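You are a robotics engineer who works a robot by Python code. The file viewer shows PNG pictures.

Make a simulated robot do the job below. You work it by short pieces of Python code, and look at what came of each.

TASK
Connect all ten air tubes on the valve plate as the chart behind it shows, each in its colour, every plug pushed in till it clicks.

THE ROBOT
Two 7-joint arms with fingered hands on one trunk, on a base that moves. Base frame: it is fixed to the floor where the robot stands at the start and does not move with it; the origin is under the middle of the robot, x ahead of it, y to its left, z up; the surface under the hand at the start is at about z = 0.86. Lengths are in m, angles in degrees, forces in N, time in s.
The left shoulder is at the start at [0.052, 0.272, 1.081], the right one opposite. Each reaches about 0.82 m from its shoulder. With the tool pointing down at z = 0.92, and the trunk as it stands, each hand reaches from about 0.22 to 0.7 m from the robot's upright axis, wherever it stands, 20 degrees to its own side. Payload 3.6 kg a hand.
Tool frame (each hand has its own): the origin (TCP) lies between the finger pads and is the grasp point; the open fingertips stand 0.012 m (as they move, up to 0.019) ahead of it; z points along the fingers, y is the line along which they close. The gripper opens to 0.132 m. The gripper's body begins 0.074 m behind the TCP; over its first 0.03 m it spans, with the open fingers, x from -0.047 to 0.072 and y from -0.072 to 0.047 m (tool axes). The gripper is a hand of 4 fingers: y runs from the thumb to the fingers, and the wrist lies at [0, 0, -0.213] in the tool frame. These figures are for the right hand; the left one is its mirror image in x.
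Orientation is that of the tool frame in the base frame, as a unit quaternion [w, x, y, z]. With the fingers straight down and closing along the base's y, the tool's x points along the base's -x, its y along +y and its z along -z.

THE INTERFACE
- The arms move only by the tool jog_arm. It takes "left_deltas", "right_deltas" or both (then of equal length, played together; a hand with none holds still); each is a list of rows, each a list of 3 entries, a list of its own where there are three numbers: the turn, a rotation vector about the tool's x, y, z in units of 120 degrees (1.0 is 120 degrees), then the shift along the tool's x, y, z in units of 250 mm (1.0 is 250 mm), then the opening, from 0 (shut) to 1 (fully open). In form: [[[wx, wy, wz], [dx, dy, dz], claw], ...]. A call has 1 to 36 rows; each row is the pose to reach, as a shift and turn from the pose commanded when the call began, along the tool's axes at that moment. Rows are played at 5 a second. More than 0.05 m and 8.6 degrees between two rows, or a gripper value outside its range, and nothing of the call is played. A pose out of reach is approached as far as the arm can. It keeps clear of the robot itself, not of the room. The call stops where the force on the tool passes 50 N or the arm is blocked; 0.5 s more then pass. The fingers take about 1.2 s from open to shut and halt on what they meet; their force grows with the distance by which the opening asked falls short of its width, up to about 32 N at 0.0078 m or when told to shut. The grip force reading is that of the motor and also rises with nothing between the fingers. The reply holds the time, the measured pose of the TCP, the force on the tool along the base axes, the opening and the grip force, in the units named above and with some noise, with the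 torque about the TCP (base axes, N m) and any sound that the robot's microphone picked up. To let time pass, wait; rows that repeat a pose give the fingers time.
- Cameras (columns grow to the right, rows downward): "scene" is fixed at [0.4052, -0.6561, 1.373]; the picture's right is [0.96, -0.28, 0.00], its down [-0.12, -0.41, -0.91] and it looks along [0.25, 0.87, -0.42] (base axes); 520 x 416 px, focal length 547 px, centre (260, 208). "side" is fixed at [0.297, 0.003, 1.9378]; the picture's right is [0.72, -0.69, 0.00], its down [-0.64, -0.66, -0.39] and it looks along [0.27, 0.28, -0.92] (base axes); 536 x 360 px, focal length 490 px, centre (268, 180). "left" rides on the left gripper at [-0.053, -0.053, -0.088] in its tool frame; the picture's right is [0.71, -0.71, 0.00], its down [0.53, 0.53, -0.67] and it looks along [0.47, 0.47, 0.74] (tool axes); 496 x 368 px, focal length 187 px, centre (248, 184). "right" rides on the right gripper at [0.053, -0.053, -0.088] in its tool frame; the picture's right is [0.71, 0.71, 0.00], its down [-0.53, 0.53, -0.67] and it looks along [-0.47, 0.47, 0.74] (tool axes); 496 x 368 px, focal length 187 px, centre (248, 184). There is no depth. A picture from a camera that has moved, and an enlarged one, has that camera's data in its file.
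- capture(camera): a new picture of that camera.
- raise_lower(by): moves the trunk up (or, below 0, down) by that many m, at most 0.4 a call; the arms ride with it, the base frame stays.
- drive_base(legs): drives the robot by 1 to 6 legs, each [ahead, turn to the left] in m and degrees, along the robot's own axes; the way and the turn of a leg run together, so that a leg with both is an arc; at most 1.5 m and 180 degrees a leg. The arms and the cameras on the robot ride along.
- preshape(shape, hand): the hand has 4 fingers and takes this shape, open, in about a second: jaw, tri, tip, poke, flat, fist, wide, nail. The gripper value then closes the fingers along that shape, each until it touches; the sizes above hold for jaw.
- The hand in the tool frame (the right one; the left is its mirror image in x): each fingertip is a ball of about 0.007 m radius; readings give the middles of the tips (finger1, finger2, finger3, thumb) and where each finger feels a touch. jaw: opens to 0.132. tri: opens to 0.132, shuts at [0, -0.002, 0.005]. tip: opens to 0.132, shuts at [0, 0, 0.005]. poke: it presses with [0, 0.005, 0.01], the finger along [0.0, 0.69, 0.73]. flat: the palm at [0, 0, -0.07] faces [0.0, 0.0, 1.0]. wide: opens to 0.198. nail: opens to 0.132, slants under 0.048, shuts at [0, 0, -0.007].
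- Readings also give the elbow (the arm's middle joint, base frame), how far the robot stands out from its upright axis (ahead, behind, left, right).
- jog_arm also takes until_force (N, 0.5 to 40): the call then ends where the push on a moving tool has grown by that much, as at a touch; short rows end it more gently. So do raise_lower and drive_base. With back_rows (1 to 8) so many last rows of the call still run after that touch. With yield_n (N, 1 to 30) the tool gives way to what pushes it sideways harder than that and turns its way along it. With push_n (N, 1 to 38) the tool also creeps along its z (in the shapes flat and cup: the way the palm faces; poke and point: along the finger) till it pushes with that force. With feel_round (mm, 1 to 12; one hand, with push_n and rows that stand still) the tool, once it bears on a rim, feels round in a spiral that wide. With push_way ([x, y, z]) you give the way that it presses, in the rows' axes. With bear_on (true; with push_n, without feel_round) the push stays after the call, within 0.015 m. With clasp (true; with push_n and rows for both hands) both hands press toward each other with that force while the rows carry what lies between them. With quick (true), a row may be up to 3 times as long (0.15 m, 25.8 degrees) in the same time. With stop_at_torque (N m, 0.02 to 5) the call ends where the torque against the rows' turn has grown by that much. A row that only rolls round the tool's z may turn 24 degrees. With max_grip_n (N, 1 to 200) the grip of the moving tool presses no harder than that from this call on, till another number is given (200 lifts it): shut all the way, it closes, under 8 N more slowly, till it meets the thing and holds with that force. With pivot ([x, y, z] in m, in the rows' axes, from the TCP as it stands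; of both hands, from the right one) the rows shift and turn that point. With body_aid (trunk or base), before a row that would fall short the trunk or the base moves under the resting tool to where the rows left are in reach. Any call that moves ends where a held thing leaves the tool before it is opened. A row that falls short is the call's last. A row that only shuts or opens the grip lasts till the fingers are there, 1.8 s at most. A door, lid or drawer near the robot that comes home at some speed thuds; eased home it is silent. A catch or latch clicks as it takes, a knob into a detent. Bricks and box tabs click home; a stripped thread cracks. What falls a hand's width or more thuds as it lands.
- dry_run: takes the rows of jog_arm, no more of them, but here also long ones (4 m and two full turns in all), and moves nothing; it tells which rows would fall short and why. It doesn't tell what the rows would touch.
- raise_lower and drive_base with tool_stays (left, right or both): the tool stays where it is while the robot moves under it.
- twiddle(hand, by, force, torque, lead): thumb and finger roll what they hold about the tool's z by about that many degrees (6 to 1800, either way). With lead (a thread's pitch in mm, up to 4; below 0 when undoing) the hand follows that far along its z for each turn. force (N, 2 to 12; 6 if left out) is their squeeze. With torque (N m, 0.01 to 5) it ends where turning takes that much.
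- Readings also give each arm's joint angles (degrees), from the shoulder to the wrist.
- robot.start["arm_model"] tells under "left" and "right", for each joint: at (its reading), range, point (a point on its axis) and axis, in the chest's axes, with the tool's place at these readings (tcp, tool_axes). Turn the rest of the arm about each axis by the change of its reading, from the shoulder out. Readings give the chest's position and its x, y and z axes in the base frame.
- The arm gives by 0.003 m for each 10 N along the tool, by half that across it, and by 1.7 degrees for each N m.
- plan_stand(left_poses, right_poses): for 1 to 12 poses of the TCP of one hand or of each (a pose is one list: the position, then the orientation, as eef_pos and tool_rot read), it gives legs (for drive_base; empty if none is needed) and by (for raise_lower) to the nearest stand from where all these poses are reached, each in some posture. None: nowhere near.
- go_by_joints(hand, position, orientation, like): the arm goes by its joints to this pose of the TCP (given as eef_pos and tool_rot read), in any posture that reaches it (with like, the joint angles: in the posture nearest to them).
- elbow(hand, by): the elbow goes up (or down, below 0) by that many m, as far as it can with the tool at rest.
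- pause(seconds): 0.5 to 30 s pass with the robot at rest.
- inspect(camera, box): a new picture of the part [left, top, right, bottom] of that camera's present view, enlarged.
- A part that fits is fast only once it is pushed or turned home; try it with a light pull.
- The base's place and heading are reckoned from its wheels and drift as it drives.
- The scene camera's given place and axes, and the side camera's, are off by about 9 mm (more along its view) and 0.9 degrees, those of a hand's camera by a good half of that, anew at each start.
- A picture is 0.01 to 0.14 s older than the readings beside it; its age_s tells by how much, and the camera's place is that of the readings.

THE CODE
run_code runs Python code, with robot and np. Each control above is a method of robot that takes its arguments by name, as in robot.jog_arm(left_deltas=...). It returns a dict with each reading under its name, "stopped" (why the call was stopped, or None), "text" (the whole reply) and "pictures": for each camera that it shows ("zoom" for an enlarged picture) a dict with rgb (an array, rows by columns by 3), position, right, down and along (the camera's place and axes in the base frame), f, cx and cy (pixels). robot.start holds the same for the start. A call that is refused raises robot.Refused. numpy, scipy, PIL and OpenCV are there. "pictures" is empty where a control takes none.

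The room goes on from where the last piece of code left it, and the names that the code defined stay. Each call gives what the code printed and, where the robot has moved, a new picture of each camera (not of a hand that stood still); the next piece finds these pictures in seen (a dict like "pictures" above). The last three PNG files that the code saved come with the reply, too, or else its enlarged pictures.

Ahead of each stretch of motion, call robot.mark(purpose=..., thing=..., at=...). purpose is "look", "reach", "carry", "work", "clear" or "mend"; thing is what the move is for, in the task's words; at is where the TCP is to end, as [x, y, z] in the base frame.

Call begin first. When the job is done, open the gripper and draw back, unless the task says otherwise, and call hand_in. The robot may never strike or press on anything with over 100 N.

Request:
begin()

```text
The code runs in /workdir/runs/start0.
time_s: 0.0
left_eef_pos: [0.3595, 0.4554, 1.2234]
left_tool_rot: [-0.001, 0.001, 1.0, 0.0]
left_wrist_force: [0.3, -0.9, 0.2]
left_torque: [0.02, -0.01, -0.01]
left_width: 0.1318
left_gripper_force: 0.0
left_shape: jaw
left_fingertips: [[-0.0732, 0.0001, 0.0045], [-0.0005, 0.0732, 0.0044], [0.0731, -0.0005, 0.005], [0.0001, -0.0729, 0.0051]]
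left_joint angles: [140.6, 15.0, 93.1, 77.2, -131.1, -115.2, 15.2]
left_elbow: [0.2676, 0.2174, 1.2963]
right_eef_pos: [0.4187, 0.0243, 1.1683]
right_tool_rot: [0.0, 0.001, 1.0, 0.0]
right_wrist_force: [0.5, 0.4, -0.3]
right_torque: [0.04, -0.01, 0.02]
right_width: 0.1318
right_gripper_force: 0.1
right_shape: jaw
right_fingertips: [[0.0719, 0.0004, 0.0052], [-0.0004, 0.0717, 0.0054], [-0.072, -0.0005, 0.0051], [-0.0001, -0.0732, 0.0054]]
right_joint angles: [127.7, 21.1, -62.5, 54.8, 113.4, -115.2, -19.1]
right_elbow: [0.3081, -0.209, 1.251]
trunk travel left (down, up): [-0.325, 0.351]
robot x, y, heading: [-0.0012, -0.0009, -0.3]
stands out: [0.499, 0.25, 0.536, 0.343]
chest position: [0.0162, -0.0011, 1.0479]
chest axes: [[0.9969, 0.0, -0.0788], [0.0, 1.0, 0.0], [0.0788, 0.0, 0.9969]]
at 0 s; pictures: scene, right, left, side
```

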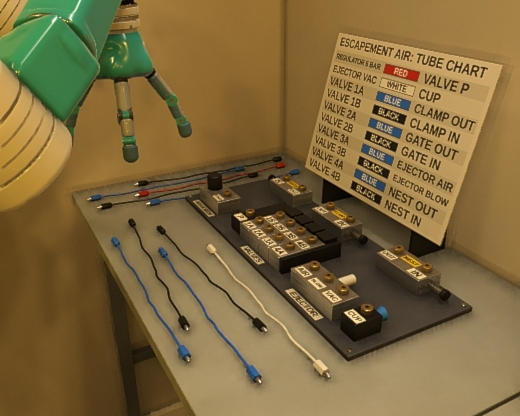

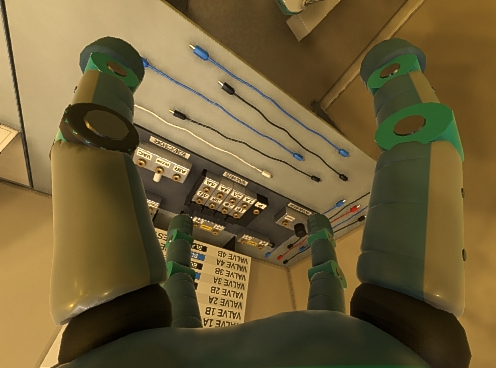

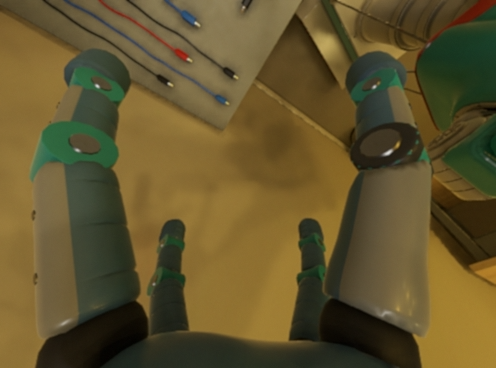

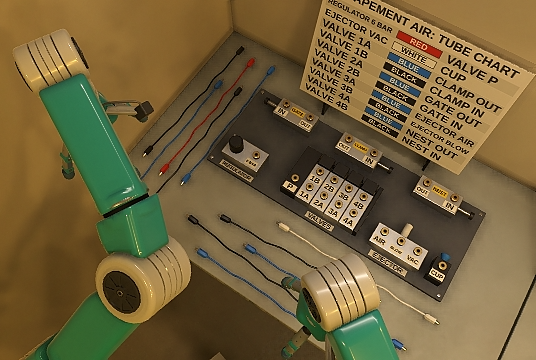

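```python
from PIL import Image
import os, json
print(robot.start.keys())
print(robot.start['arm_model'])
def save(p,name,scale=1):
    im=Image.fromarray(np.asarray(p['rgb']).astype(np.uint8))
    if scale!=1: im=im.resize((im.width*scale,im.height*scale),Image.LANCZOS)
    im.save(name)
r=robot.inspect(camera='scene',box=[310,25,510,260]); 
z=r['pictures']['zoom']; print({k:(v if k!='rgb' else v.shape) for k,v in z.items()})
save(z,'a.png')
r=robot.inspect(camera='side',box=[200,80,490,320]); save(r['pictures']['zoom'],'b.png')
r=robot.inspect(camera='scene',box=[180,160,480,370]); save(r['pictures']['zoom'],'c.png')
```

```text
dict_keys(['stopped', 'text', 'time_s', 'left_eef_pos', 'left_tool_rot', 'left_wrist_force', 'left_torque', 'left_width', 'left_gripper_force', 'left_shape', 'left_fingertips', 'left_joint angles', 'left_elbow', 'right_eef_pos', 'right_tool_rot', 'right_wrist_force', 'right_torque', 'right_width', 'right_gripper_force', 'right_shape', 'right_fingertips', 'right_joint angles', 'right_elbow', 'trunk travel left (down, up)', 'robot x, y, heading', 'stands out', 'chest position', 'chest axes', 'pictures', 'arm_model'])
{'left': {'at': [140.56, 15.03, 93.07, 77.23, -131.13, -115.23, 15.24], 'range': [[-66.0, 170.0], [-23.0, 147.0], [-147.0, 147.0], [2.0, 144.0], [-164.0, 164.0], [-115.0, 115.0], [-172.0, 172.0]], 'point': [[0.0189, 0.2145, 0.0014], [0.0316, 0.272, 0.0355], [0.091, 0.2473, 0.1035], [0.2314, 0.2175, 0.2707], [0.2678, 0.2843, 0.3304], [0.3076, 0.4552, 0.4173], [0.312, 0.4552, 0.3624]], 'axis': [[0.0003, -0.9553, -0.2956], [-0.7728, -0.1878, 0.6062], [-0.6342, 0.264, -0.7267], [-0.7704, -0.1369, 0.6227], [-0.2035, -0.8728, -0.4437], [0.9618, -0.2629, 0.076], [-0.0787, 0.0, 0.9969]], 'slides': [False, False, False, False, False, False,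 False], 'tcp': [0.3244, 0.4552, 0.205], 'tool_axes': [[-0.9969, -0.0001, -0.0787], [-0.0001, 1.0, 0.0], [0.0787, 0.0, -0.9969]]}, 'right': {'at': [127.66, 21.1, -62.46, 54.83, 113.39, -115.22, -19.09], 'range': [[-66.0, 170.0], [-23.0, 147.0], [-147.0, 147.0], [2.0, 144.0], [-164.0, 164.0], [-115.0, 115.0], [-172.0, 172.0]], 'point': [[0.0189, -0.2146, 0.0014], [0.0348, -0.2731, 0.0324], [0.1087, -0.2623, 0.0888], [0.2742, -0.2091, 0.2242], [0.3212, -0.1438, 0.2778], [0.3726, 0.0235, 0.3656], [0.377, 0.0235, 0.3108]], 'axis': [[-0.0003, -0.9554, 0.2955], [0.6117, -0.2339, -0.7557], [0.7892, 0.115, 0.6032], [-0.5674, -0.239, 0.788], [0.2627, 0.8544, 0.4483], [0.9415, -0.3286, 0.0745], [0.079, 0.0001, -0.9969]], 'slides': [False, False, False, False, False, False, False], 'tcp': [0.3894, 0.0236, 0.1534], 'tool_axes': [[-0.9969, 0.0016, -0.079], [0.0016, 1.0, 0.0002], [0.079, 0.0001, -0.9969]]}}
{'position': array([ 0.4052, -0.6561,  1.373 ]), 'right': array([ 0.9606, -0.2779,  0.    ]), 'down': array([-0.1178, -0.4071, -0.9058]), 'along': array([ 0.2518,  0.8701, -0.4238]), 'f': 967.9, 'cx': 59.7, 'cy': 323.9, 'age_s': 0.084, 'rgb': (416, 520, 3)}
at 0 s; pictures: a.png, b.png, c.png
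```

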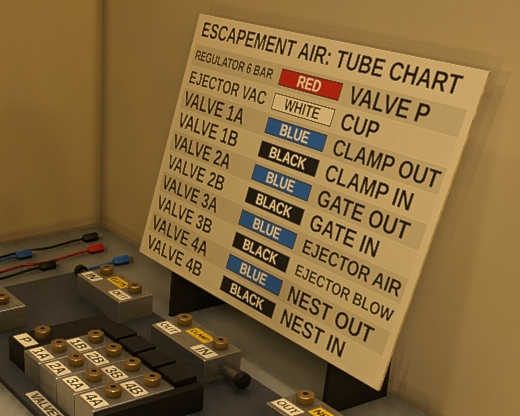

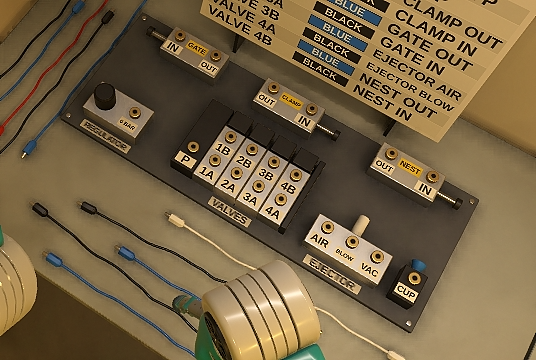

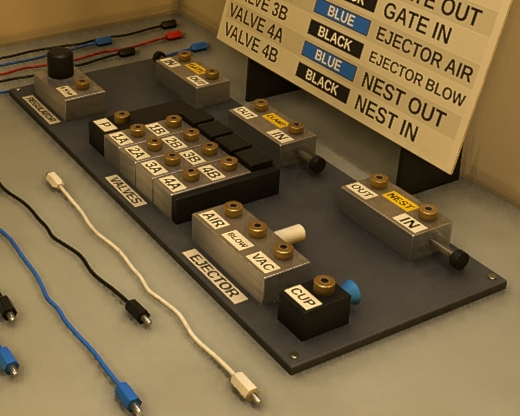

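```python
r=robot.inspect(camera='scene',box=[160,305,270,393]); save(r['pictures']['zoom'],'a.png',2)
r=robot.inspect(camera='side',box=[125,35,295,200]); save(r['pictures']['zoom'],'b.png',2)
r=robot.inspect(camera='scene',box=[225,195,335,283]); save(r['pictures']['zoom'],'c.png',2)
```

```text
at 0 s; pictures: a.png, b.png, c.png
```

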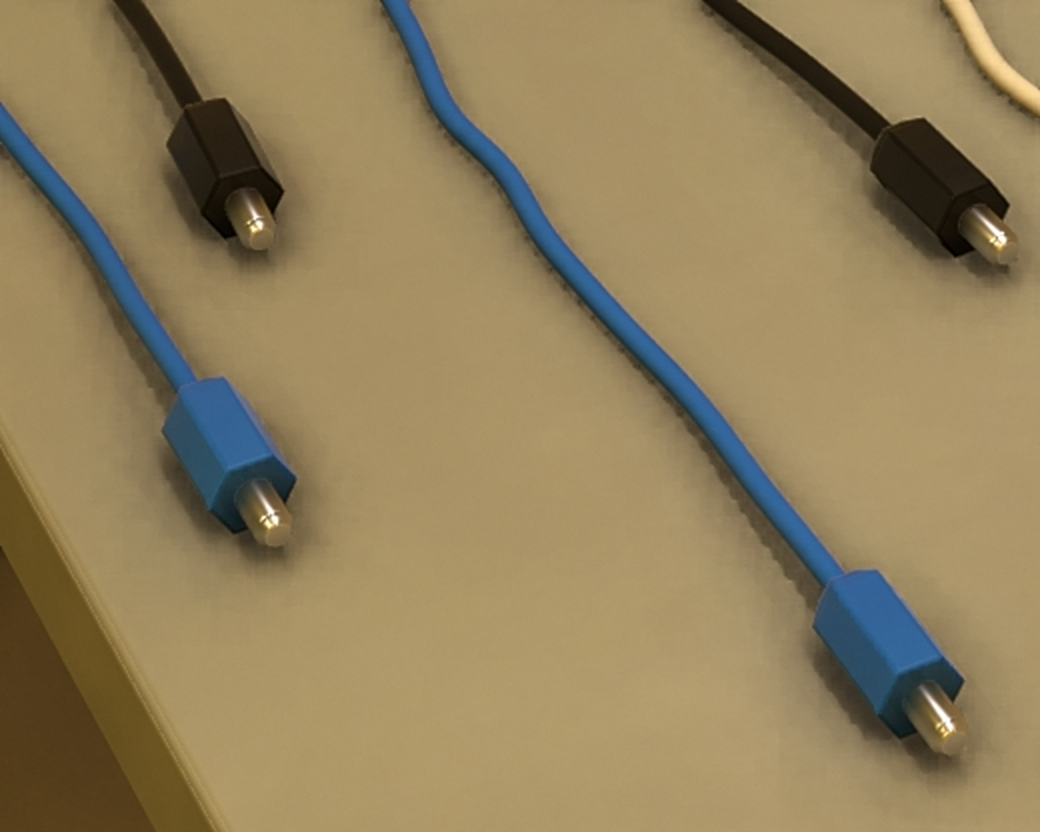

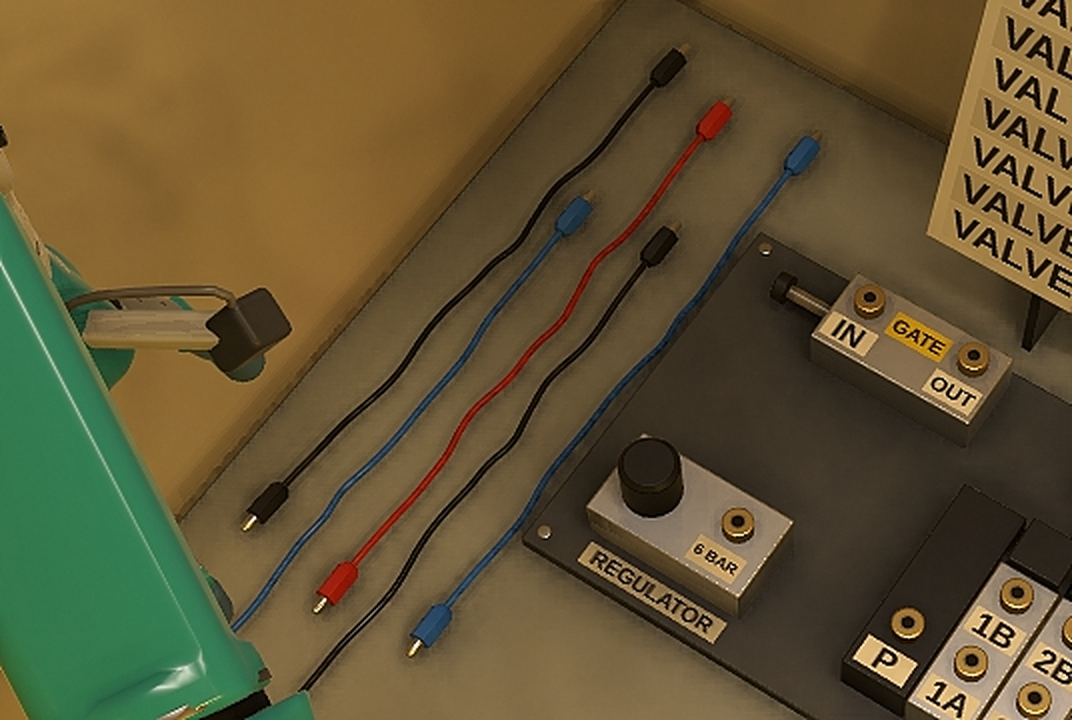

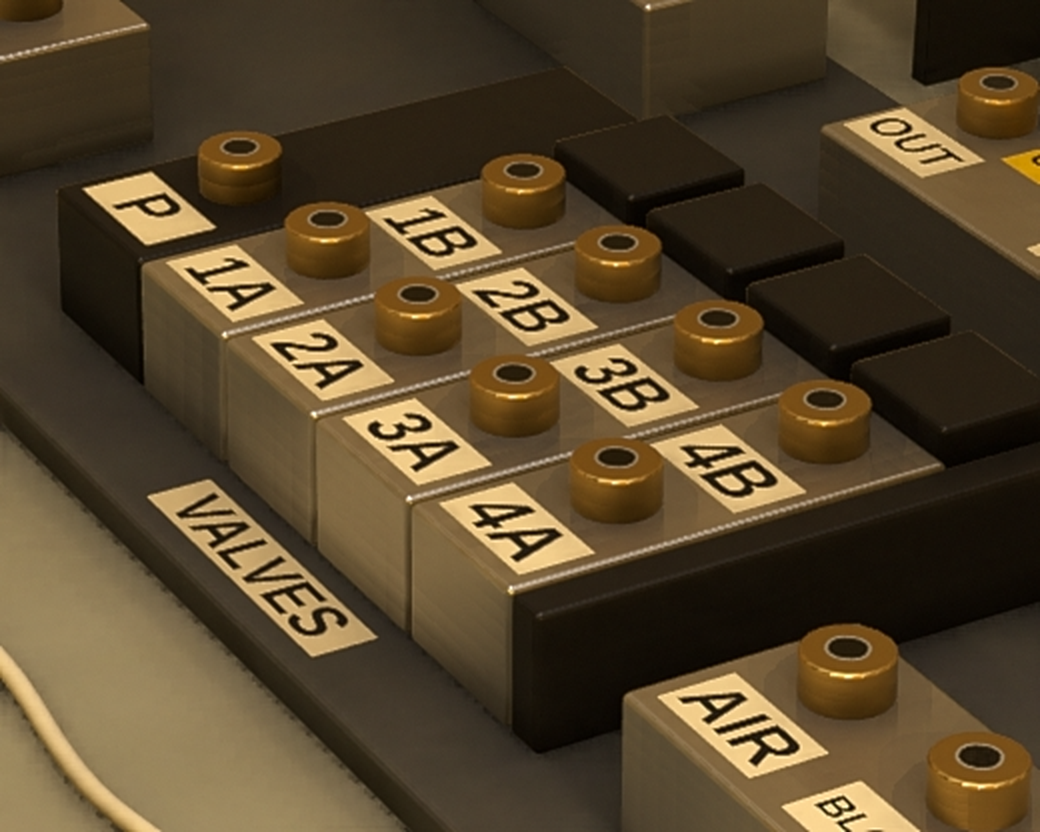

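```python
import time, cv2, pickle
CAM={'scene':(520,416,547.),'side':(536,360,490.),'left':(496,368,187.),'right':(496,368,187.)}
def mosaic(cam,box=None,S=6):
    W,H,f=CAM[cam]
    if box is None: box=[0,0,W,H]
    base=robot.capture(camera=cam)['pictures'][cam]
    f0,cx0,cy0=base['f'],base['cx'],base['cy']
    out=cv2.resize(np.asarray(base['rgb']).astype(np.uint8),(W*S,H*S),interpolation=cv2.INTER_CUBIC)
    tw,th=int(np.ceil(W/S)),int(np.ceil(H/S))
    n=0
    y=box[1]
    while y<box[3]:
        x=box[0]
        while x<box[2]:
            x0=min(x,W-tw); y0=min(y,H-th)
            z=robot.inspect(camera=cam,box=[int(x0),int(y0),int(x0+tw),int(y0+th)])['pictures']['zoom']; n+=1
            s=f0*S/z['f']
            # pixel-edge coordinates: U=S*cx0+s*(u-cx)
            M=np.array([[s,0,S*cx0-s*z['cx']+0.5*s-0.5],[0,s,S*cy0-s*z['cy']+0.5*s-0.5]])
            im=np.asarray(z['rgb']).astype(np.uint8)
            w=cv2.warpAffine(im,M,(W*S,H*S),flags=cv2.INTER_CUBIC)
            m=np.zeros(im.shape[:2],np.uint8); m[2:-2,2:-2]=255
            m=cv2.warpAffine(m,M,(W*S,H*S),flags=cv2.INTER_NEAREST)>0
            out[m]=w[m]
            x+=tw-2
        y+=th-2
    d={k:base[k] for k in ('position','right','down','along')}
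    d.update(rgb=out,f=f0*S,cx=cx0*S,cy=cy0*S,cam=cam)
    return d
t=time.time()
M0={}
M0['scene']=mosaic('scene',[60,0,490,400]); print(time.time()-t)
M0['side']=mosaic('side',[40,20,500,360]); print(time.time()-t)
def crop(p,box,name,scale=1,grid=None,gamma=1.0):
    x0,y0,x1,y1=[int(v) for v in box]
    x0=max(x0,0);y0=max(y0,0)
    im=np.ascontiguousarray(p['rgb'][y0:y1,x0:x1])
    if gamma!=1: im=(255*(im/255.)**gamma).astype(np.uint8)
    if scale!=1: im=cv2.resize(im,None,fx=scale,fy=scale,interpolation=cv2.INTER_CUBIC if scale>1 else cv2.INTER_AREA)
    if grid:
        for x in range((x0//grid+1)*grid,x1,grid):
            X=int((x-x0)*scale); cv2.line(im,(X,0),(X,10),(255,255,255),1); cv2.putText(im,str(x),(X+2,22),0,0.4,(255,255,255),1)
        for y in range((y0//grid+1)*grid,y1,grid):
            Y=int((y-y0)*scale); cv2.line(im,(0,Y),(10,Y),(255,255,255),1); cv2.putText(im,str(y),(12,Y+4),0,0.4,(255,255,255),1)
    if name: Image.fromarray(im).save(name)
    return im
crop(M0['scene'],[400,0,1300,1050],'a.png',1,100,0.8)
crop(M0['scene'],[1100,950,2900,2200],'b.png',0.75,100,0.8)
crop(M0['side'],[1200,500,2950,1850],'c.png',0.75,100,0.8)
```

```text
26.130289793014526
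49.73990774154663
at 0 s; pictures: a.png, b.png, c.png
```

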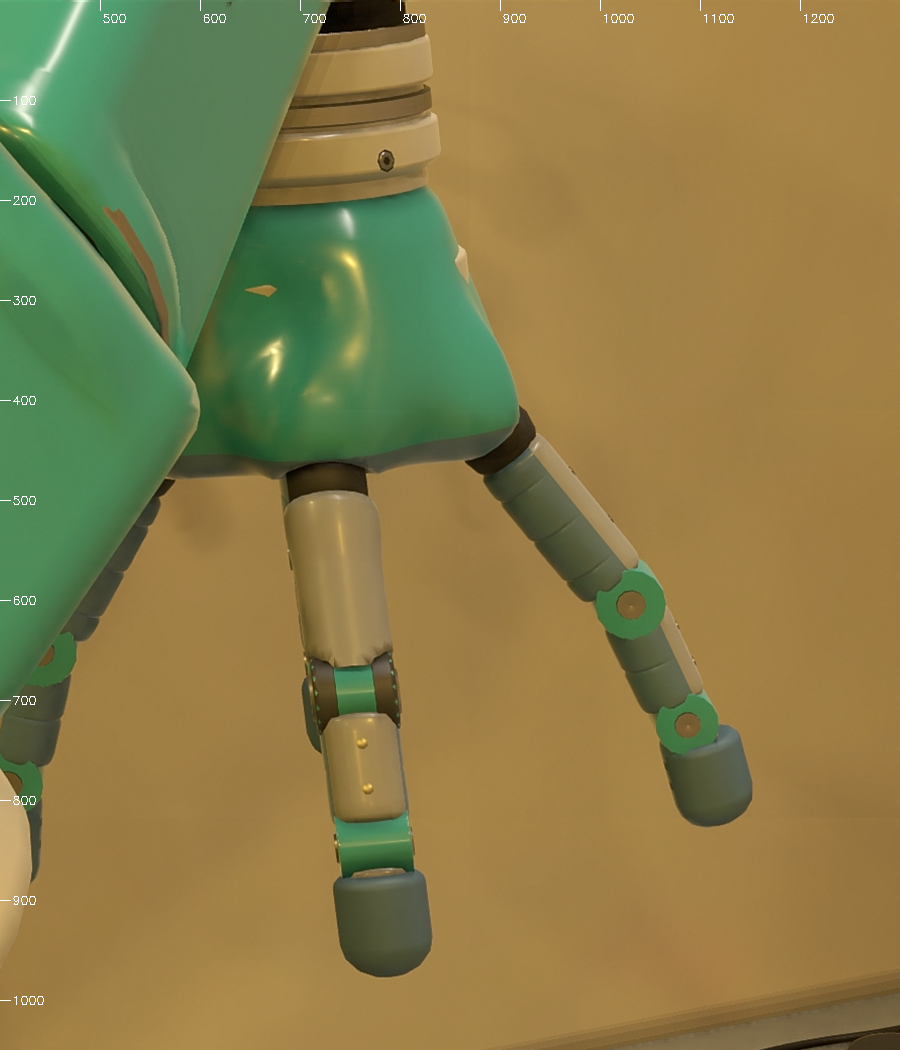

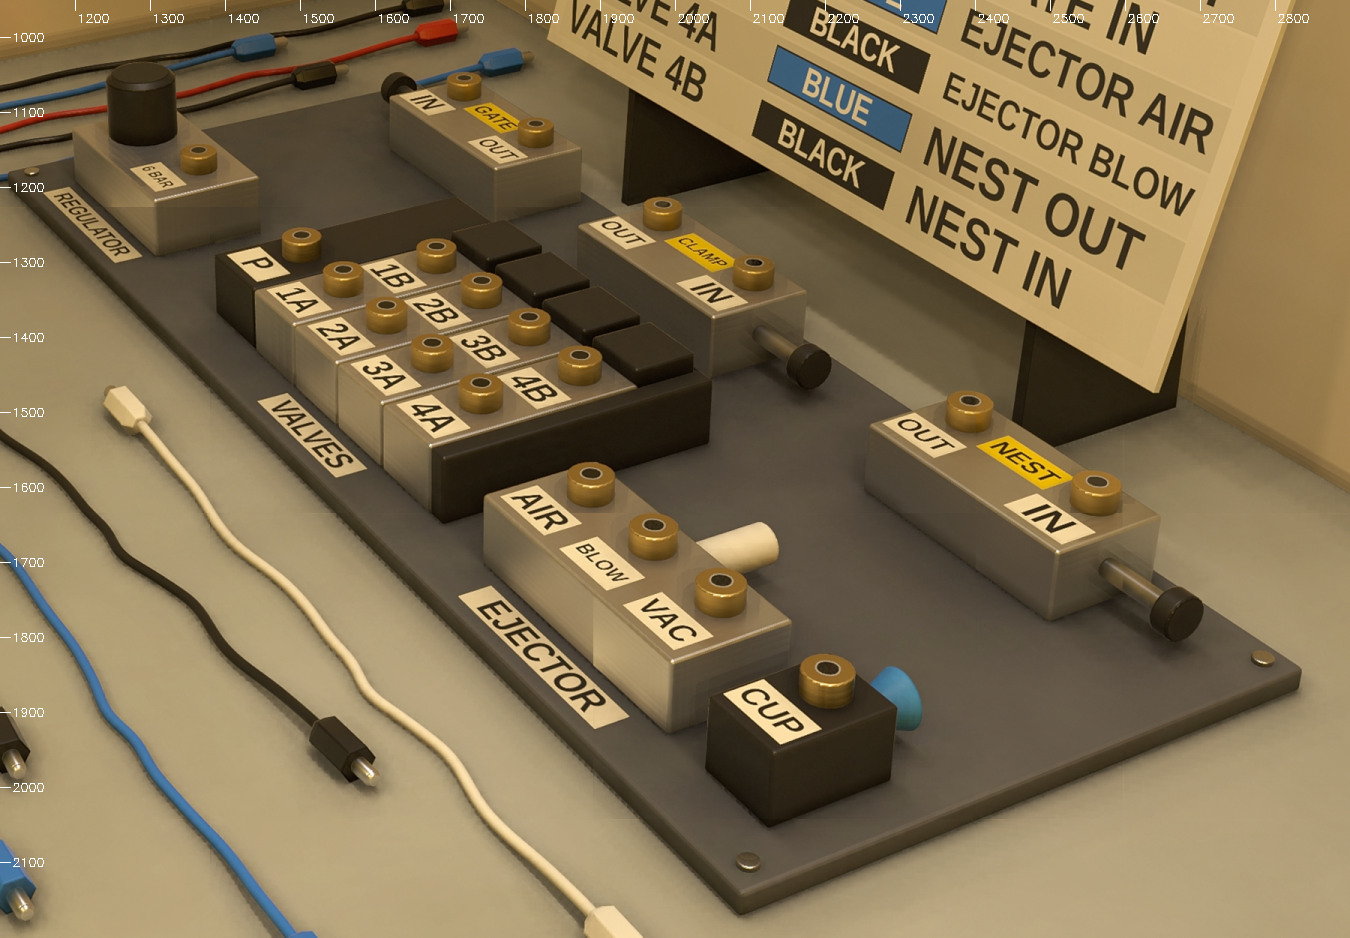

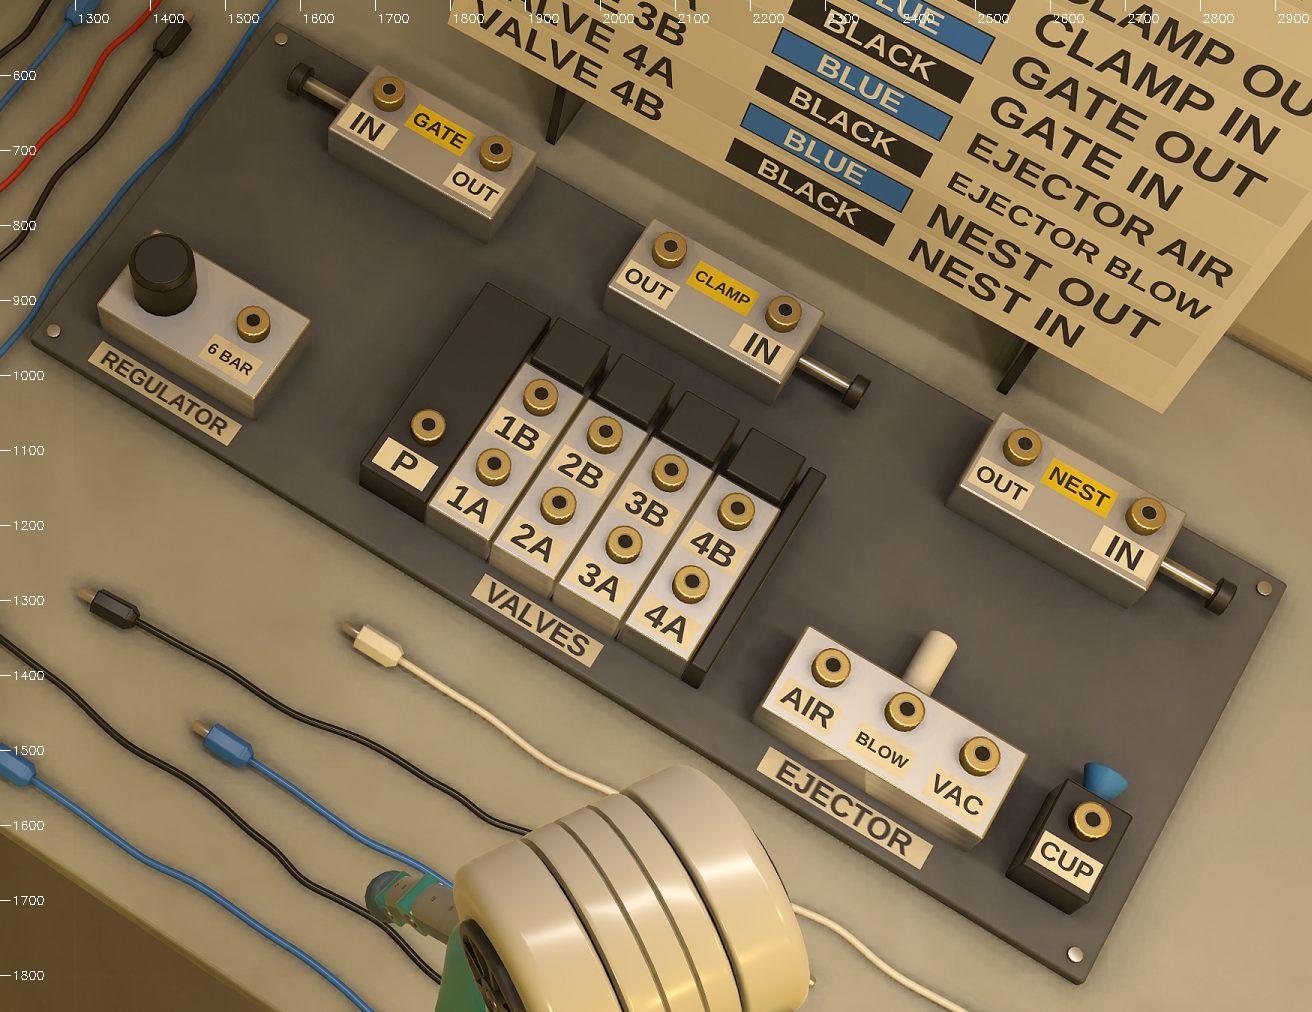

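```python
from scipy.spatial.transform import Rotation as Rot
from scipy.optimize import least_squares
def b2(x,y): return (1100+x/0.75,950+y/0.75)
def c2(x,y): return (1200+x/0.75,500+y/0.75)
gs={'REG':b2(198,150),'GIN':b2(464,78),'GOUT':b2(535,124),'COUT':b2(662,205),'CIN':b2(753,264),'NOUT':b2(969,401),'NIN':b2(1096,482),
'P':b2(301,236),'1A':b2(343,269),'2A':b2(386,305),'3A':b2(432,343),'4A':b2(480,383),'1B':b2(436,247),'2B':b2(481,280),'3B':b2(528,317),'4B':b2(580,356),
'AIR':b2(590,473),'BLOW':b2(653,524),'VAC':b2(720,580),'CUP':b2(827,668)}
gd={'REG':c2(253,321),'GIN':c2(389,90),'GOUT':c2(496,149),'COUT':c2(670,246),'CIN':c2(785,311),'NOUT':c2(1025,443),'NIN':c2(1148,513),
'P':c2(428,424),'1A':c2(494,464),'2A':c2(559,503),'3A':c2(625,542),'4A':c2(692,581),'1B':c2(541,394),'2B':c2(605,432),'3B':c2(671,470),'4B':c2(737,508),
'AIR':c2(832,664),'BLOW':c2(906,709),'VAC':c2(981,754),'CUP':c2(1092,819)}
def darkc(p,xy,r=14):
    g=p['rgb'].astype(float)[...,:2].mean(2)
    x,y=xy
    for it in range(2):
        x0,y0=int(round(x))-r,int(round(y))-r
        w=g[y0:y0+2*r+1,x0:x0+2*r+1]
        c=np.median(w[r-2:r+3,r-2:r+3]); hi=np.percentile(w,80)
        th=c+0.35*(hi-c)
        n,lab=cv2.connectedComponents((w<th).astype(np.uint8),connectivity=4)
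        m=lab==lab[r,r]
        ys,xs=np.nonzero(m); x,y=x0+xs.mean(),y0+ys.mean()
    return np.array([x+0.5,y+0.5]),m.sum(),xs.max()-xs.min()+1
obs={'scene':{},'side':{}}
for k in gs:
    a,n,wa=darkc(M0['scene'],gs[k],16); b,m,wb=darkc(M0['side'],gd[k]); obs['scene'][k]=a; obs['side'][k]=b
    print(k,a.round(1),n,wa,b.round(1),m,wb)
def ray(p,uv):
    d=np.array(p['along'])+np.array(p['right'])*(uv[0]-p['cx'])/p['f']+np.array(p['down'])*(uv[1]-p['cy'])/p['f']
    return np.array(p['position']),d/np.linalg.norm(d)
def proj(p,X):
    d=np.asarray(X)-np.array(p['position'])
    z=d@np.array(p['along'])
    return np.stack([p['cx']+p['f']*(d@np.array(p['right']))/z,p['cy']+p['f']*(d@np.array(p['down']))/z],-1)
def tri(*pairs):
    A=np.zeros((3,3));b=np.zeros(3);R=[]
    for p,uv in pairs:
        o,d=ray(p,uv);P=np.eye(3)-np.outer(d,d);A+=P;b+=P@o;R.append((o,P))
    X=np.linalg.solve(A,b)
    return X,max(np.linalg.norm(P@(X-o)) for o,P in R)
def onz(p,uv,z):
    o,d=ray(p,uv); return o+d*(z-o[2])/d[2]
for k in gs:
    X,e=tri((M0['scene'],obs['scene'][k]),(M0['side'],obs['side'][k])); print(k,X.round(4),round(e,4))
M0['right']=mosaic('right'); M0['left']=mosaic('left')
crop(M0['right'],[0,0,2976,2208],'a.png',0.5,200,0.8)
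crop(M0['right'],[700,750,1900,1600],'b.png',1,100,0.8)
crop(M0['left'],[0,0,2976,2208],'c.png',0.5,200,0.8)
```

```text
REG [1364.8 1150. ] 109 19 [1537.7  926.9] 230 18
GIN [1719.  1053.8] 82 18 [1719.2  619. ] 196 17
GOUT [1814.5 1114.6] 96 19 [1862.   698.5] 205 18
COUT [1984.  1222.4] 125 20 [2094.5  828.1] 222 18
CIN [2105.8 1300.1] 136 21 [2247.  913.] 229 18
NOUT [2393.6 1484.3] 201 24 [2567.3 1091.7] 248 19
NIN [2563.  1592.1] 248 26 [2732.5 1183.7] 258 19
P [1502.1 1263.2] 124 20 [1771.3 1065.8] 244 19
1A [1557.9 1308.9] 139 21 [1859. 1118.] 254 19
2A [1615.3 1356.6] 157 21 [1945.8 1169.6] 259 19
3A [1676.4 1406.8] 175 23 [2033.9 1221.9] 268 20
4A [1741.3 1460.4] 199 23 [2123.2 1274.9] 273 20
1B [1682.1 1278. ] 132 20 [1922.  1024.7] 242 18
2B [1742.3 1323.7] 150 21 [2007.9 1075.3] 248 18
3B [1805.9 1372.3] 162 22 [2095.2 1126. ] 253 19
4B [1873.6 1423.2] 180 23 [2184.  1177.7] 261 20
AIR [1888.3 1581.2] 235 25 [2311.1 1386.6] 289 20
BLOW [1971.9 1650.2] 267 26 [2409.8 1445.4] 297 20
VAC [2061.9 1723.9] 296 26 [2510.1 1504.9] 304 20
CUP [2203.9 1840.9] 362 28 [2657.3 1592.5] 311 20
REG [0.6291 0.3838 0.9127] 0.0055
GIN [0.7775 0.4337 0.9133] 0.0056
GOUT [0.792  0.3675 0.9136] 0.0051
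COUT [0.8148 0.2632 0.9143] 0.0042
CIN [0.8293 0.1971 0.9146] 0.0035
NOUT [0.8584 0.0637 0.9153] 0.0023
NIN [ 0.8729 -0.0023  0.9157] 0.0017
P [0.6519 0.2795 0.9133] 0.0045
1A [0.6602 0.2415 0.9136] 0.0042
2A [0.6683 0.2044 0.9137] 0.0038
3A [0.6764 0.1674 0.914 ] 0.0034
4A [0.6844 0.1304 0.9142] 0.0031
1B [0.705  0.2516 0.9138] 0.0041
2B [0.713  0.2145 0.914 ] 0.0038
3B [0.7211 0.1776 0.9141] 0.0034
4B [0.7291 0.1405 0.9145] 0.0031
AIR [0.701  0.0545 0.9148] 0.0023
BLOW [0.7094 0.0156 0.915 ] 0.002
VAC [ 0.7179 -0.0232  0.9154] 0.0016
CUP [ 0.73   -0.079   0.9158] 0.0011
at 0 s; pictures: a.png, b.png, c.png
```

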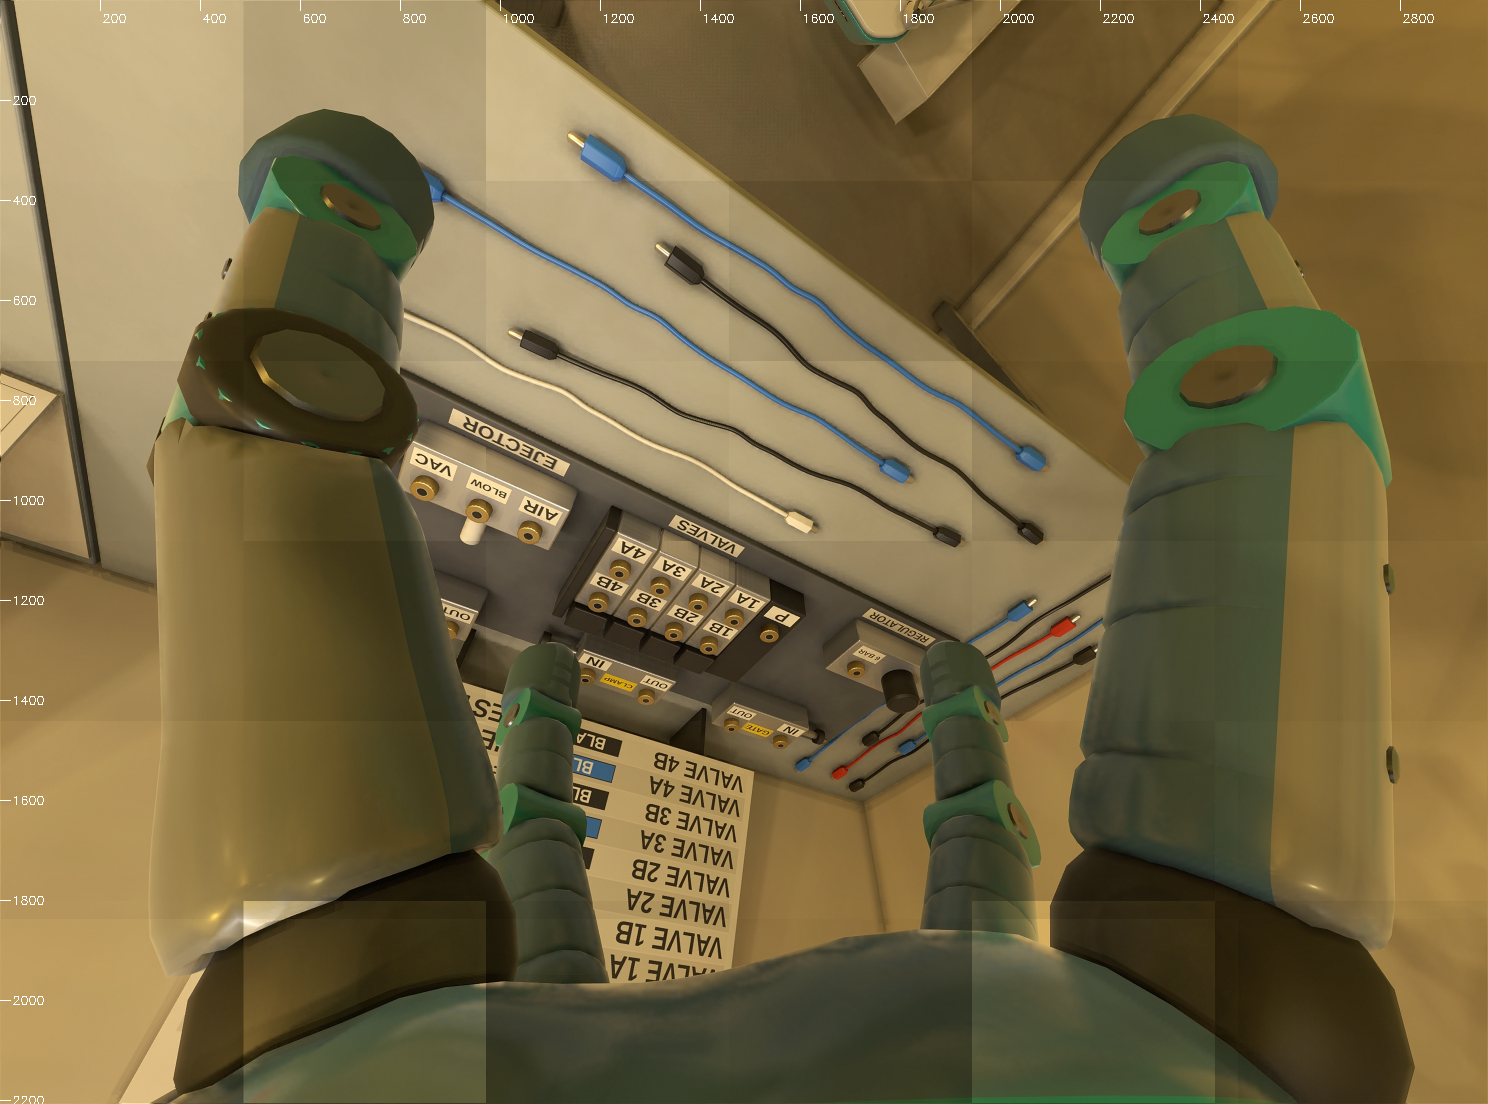

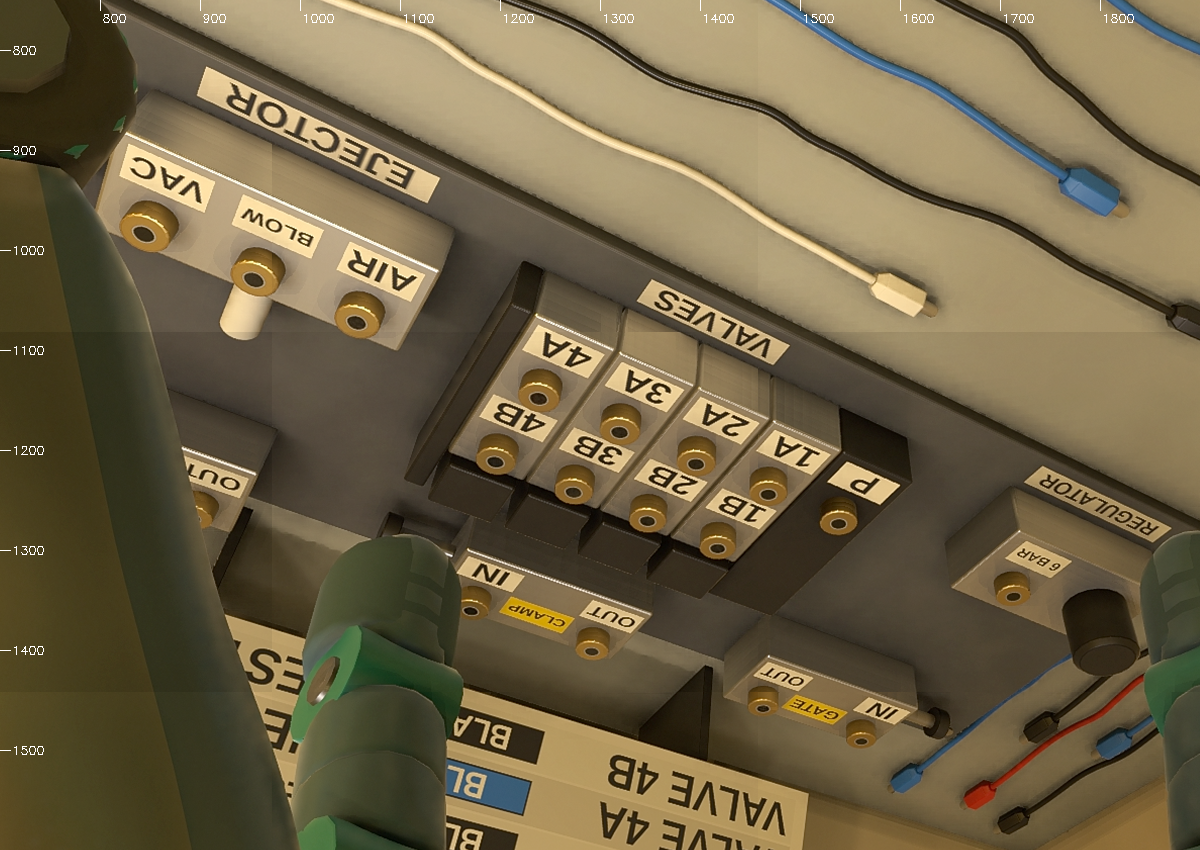

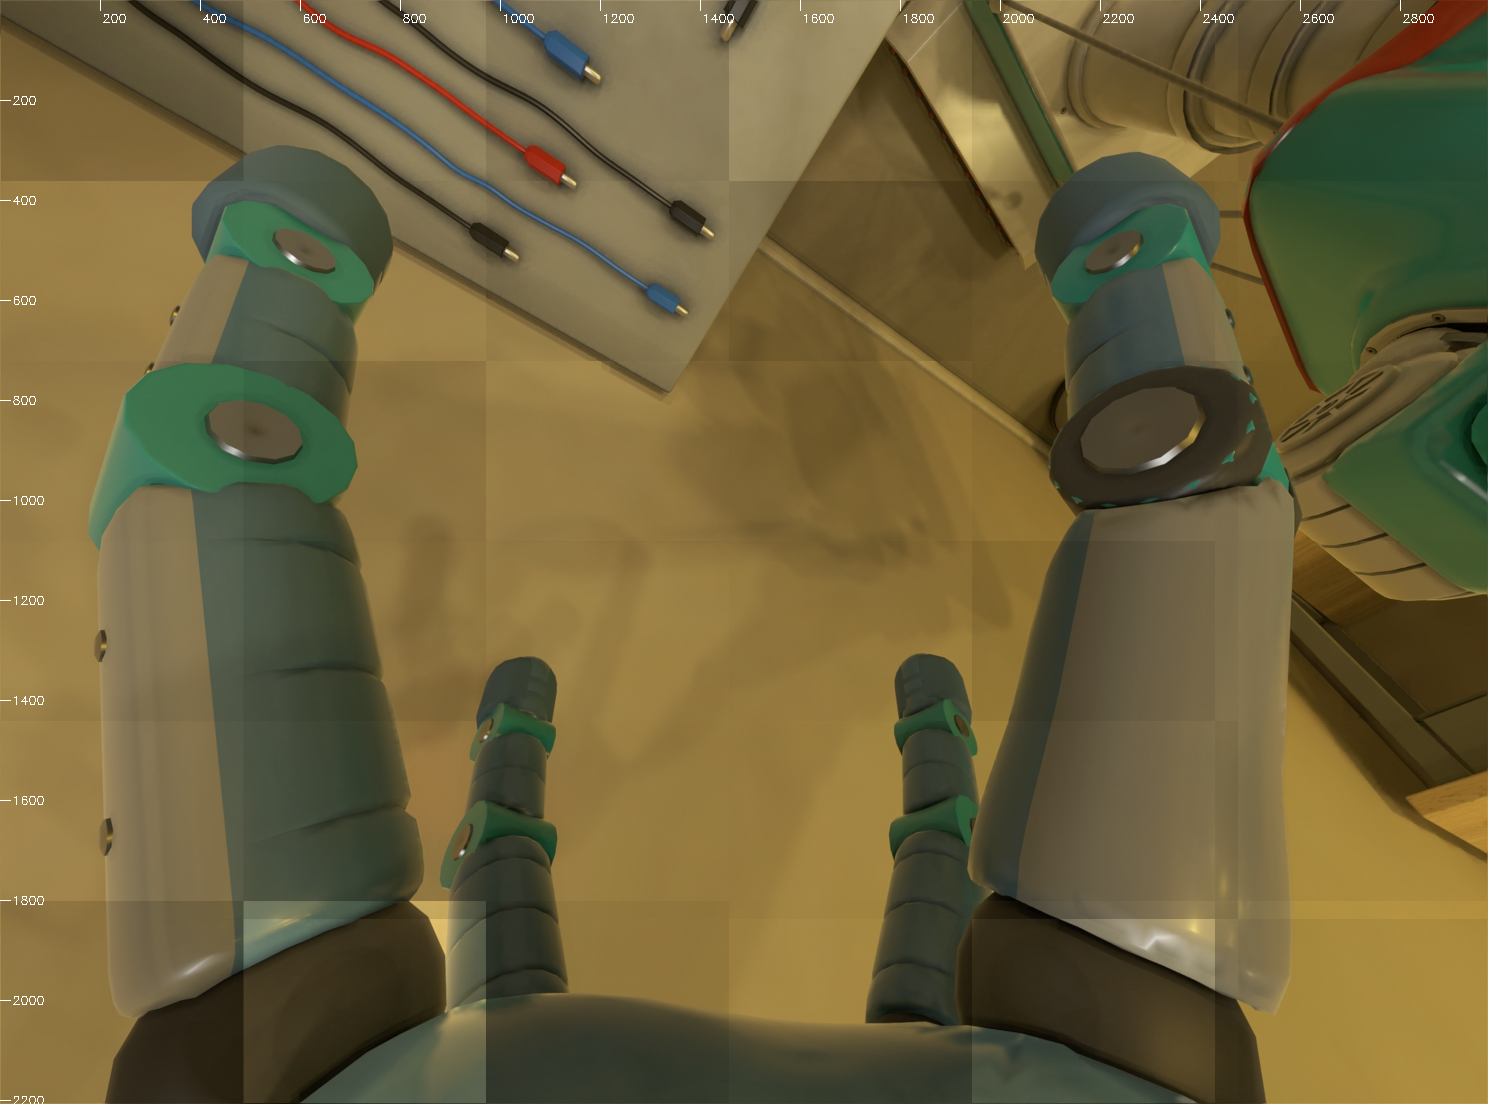

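```python
def onplane(p,uv,n,d0):
    o,d=ray(p,uv); n=np.array(n,float); return o+d*(d0-o@n)/(d@n)
tcp=np.array(robot.start['right_eef_pos'])
for nm,uv,off in [('PIP',(1031,605),-0.008),('DIP',(1087,725),-0.007),('tip',(1111,786),0),('tipend',(1118,826),0),('tipL',(1072,790),0),('tipR',(1151,778),0),('collar',(905,440),0),('prox',(920,468),0)]:
    X=onplane(M0['scene'],uv,[0,1,0],tcp[1]+off); print(nm,(X-tcp).round(4))
crop(M0['scene'],[950,500,1200,860],'a.png',3,50,0.8)
crop(M0['right'],[1080,220,1480,620],'b.png',3,50,0.8)
crop(M0['scene'],[1750,2050,2100,2350],'c.png',3,50,0.8)
```

```text
PIP [ 0.0676 -0.008   0.0382]
DIP [ 0.0777 -0.007   0.0117]
tip [ 0.083  -0.     -0.0041]
tipend [ 0.084  -0.     -0.0131]
tipL [ 0.0746 -0.     -0.0042]
tipR [ 0.0917 -0.     -0.003 ]
collar [ 0.0456 -0.      0.0716]
prox [ 0.0481 -0.      0.0658]
at 0 s; pictures: a.png, b.png, c.png
```

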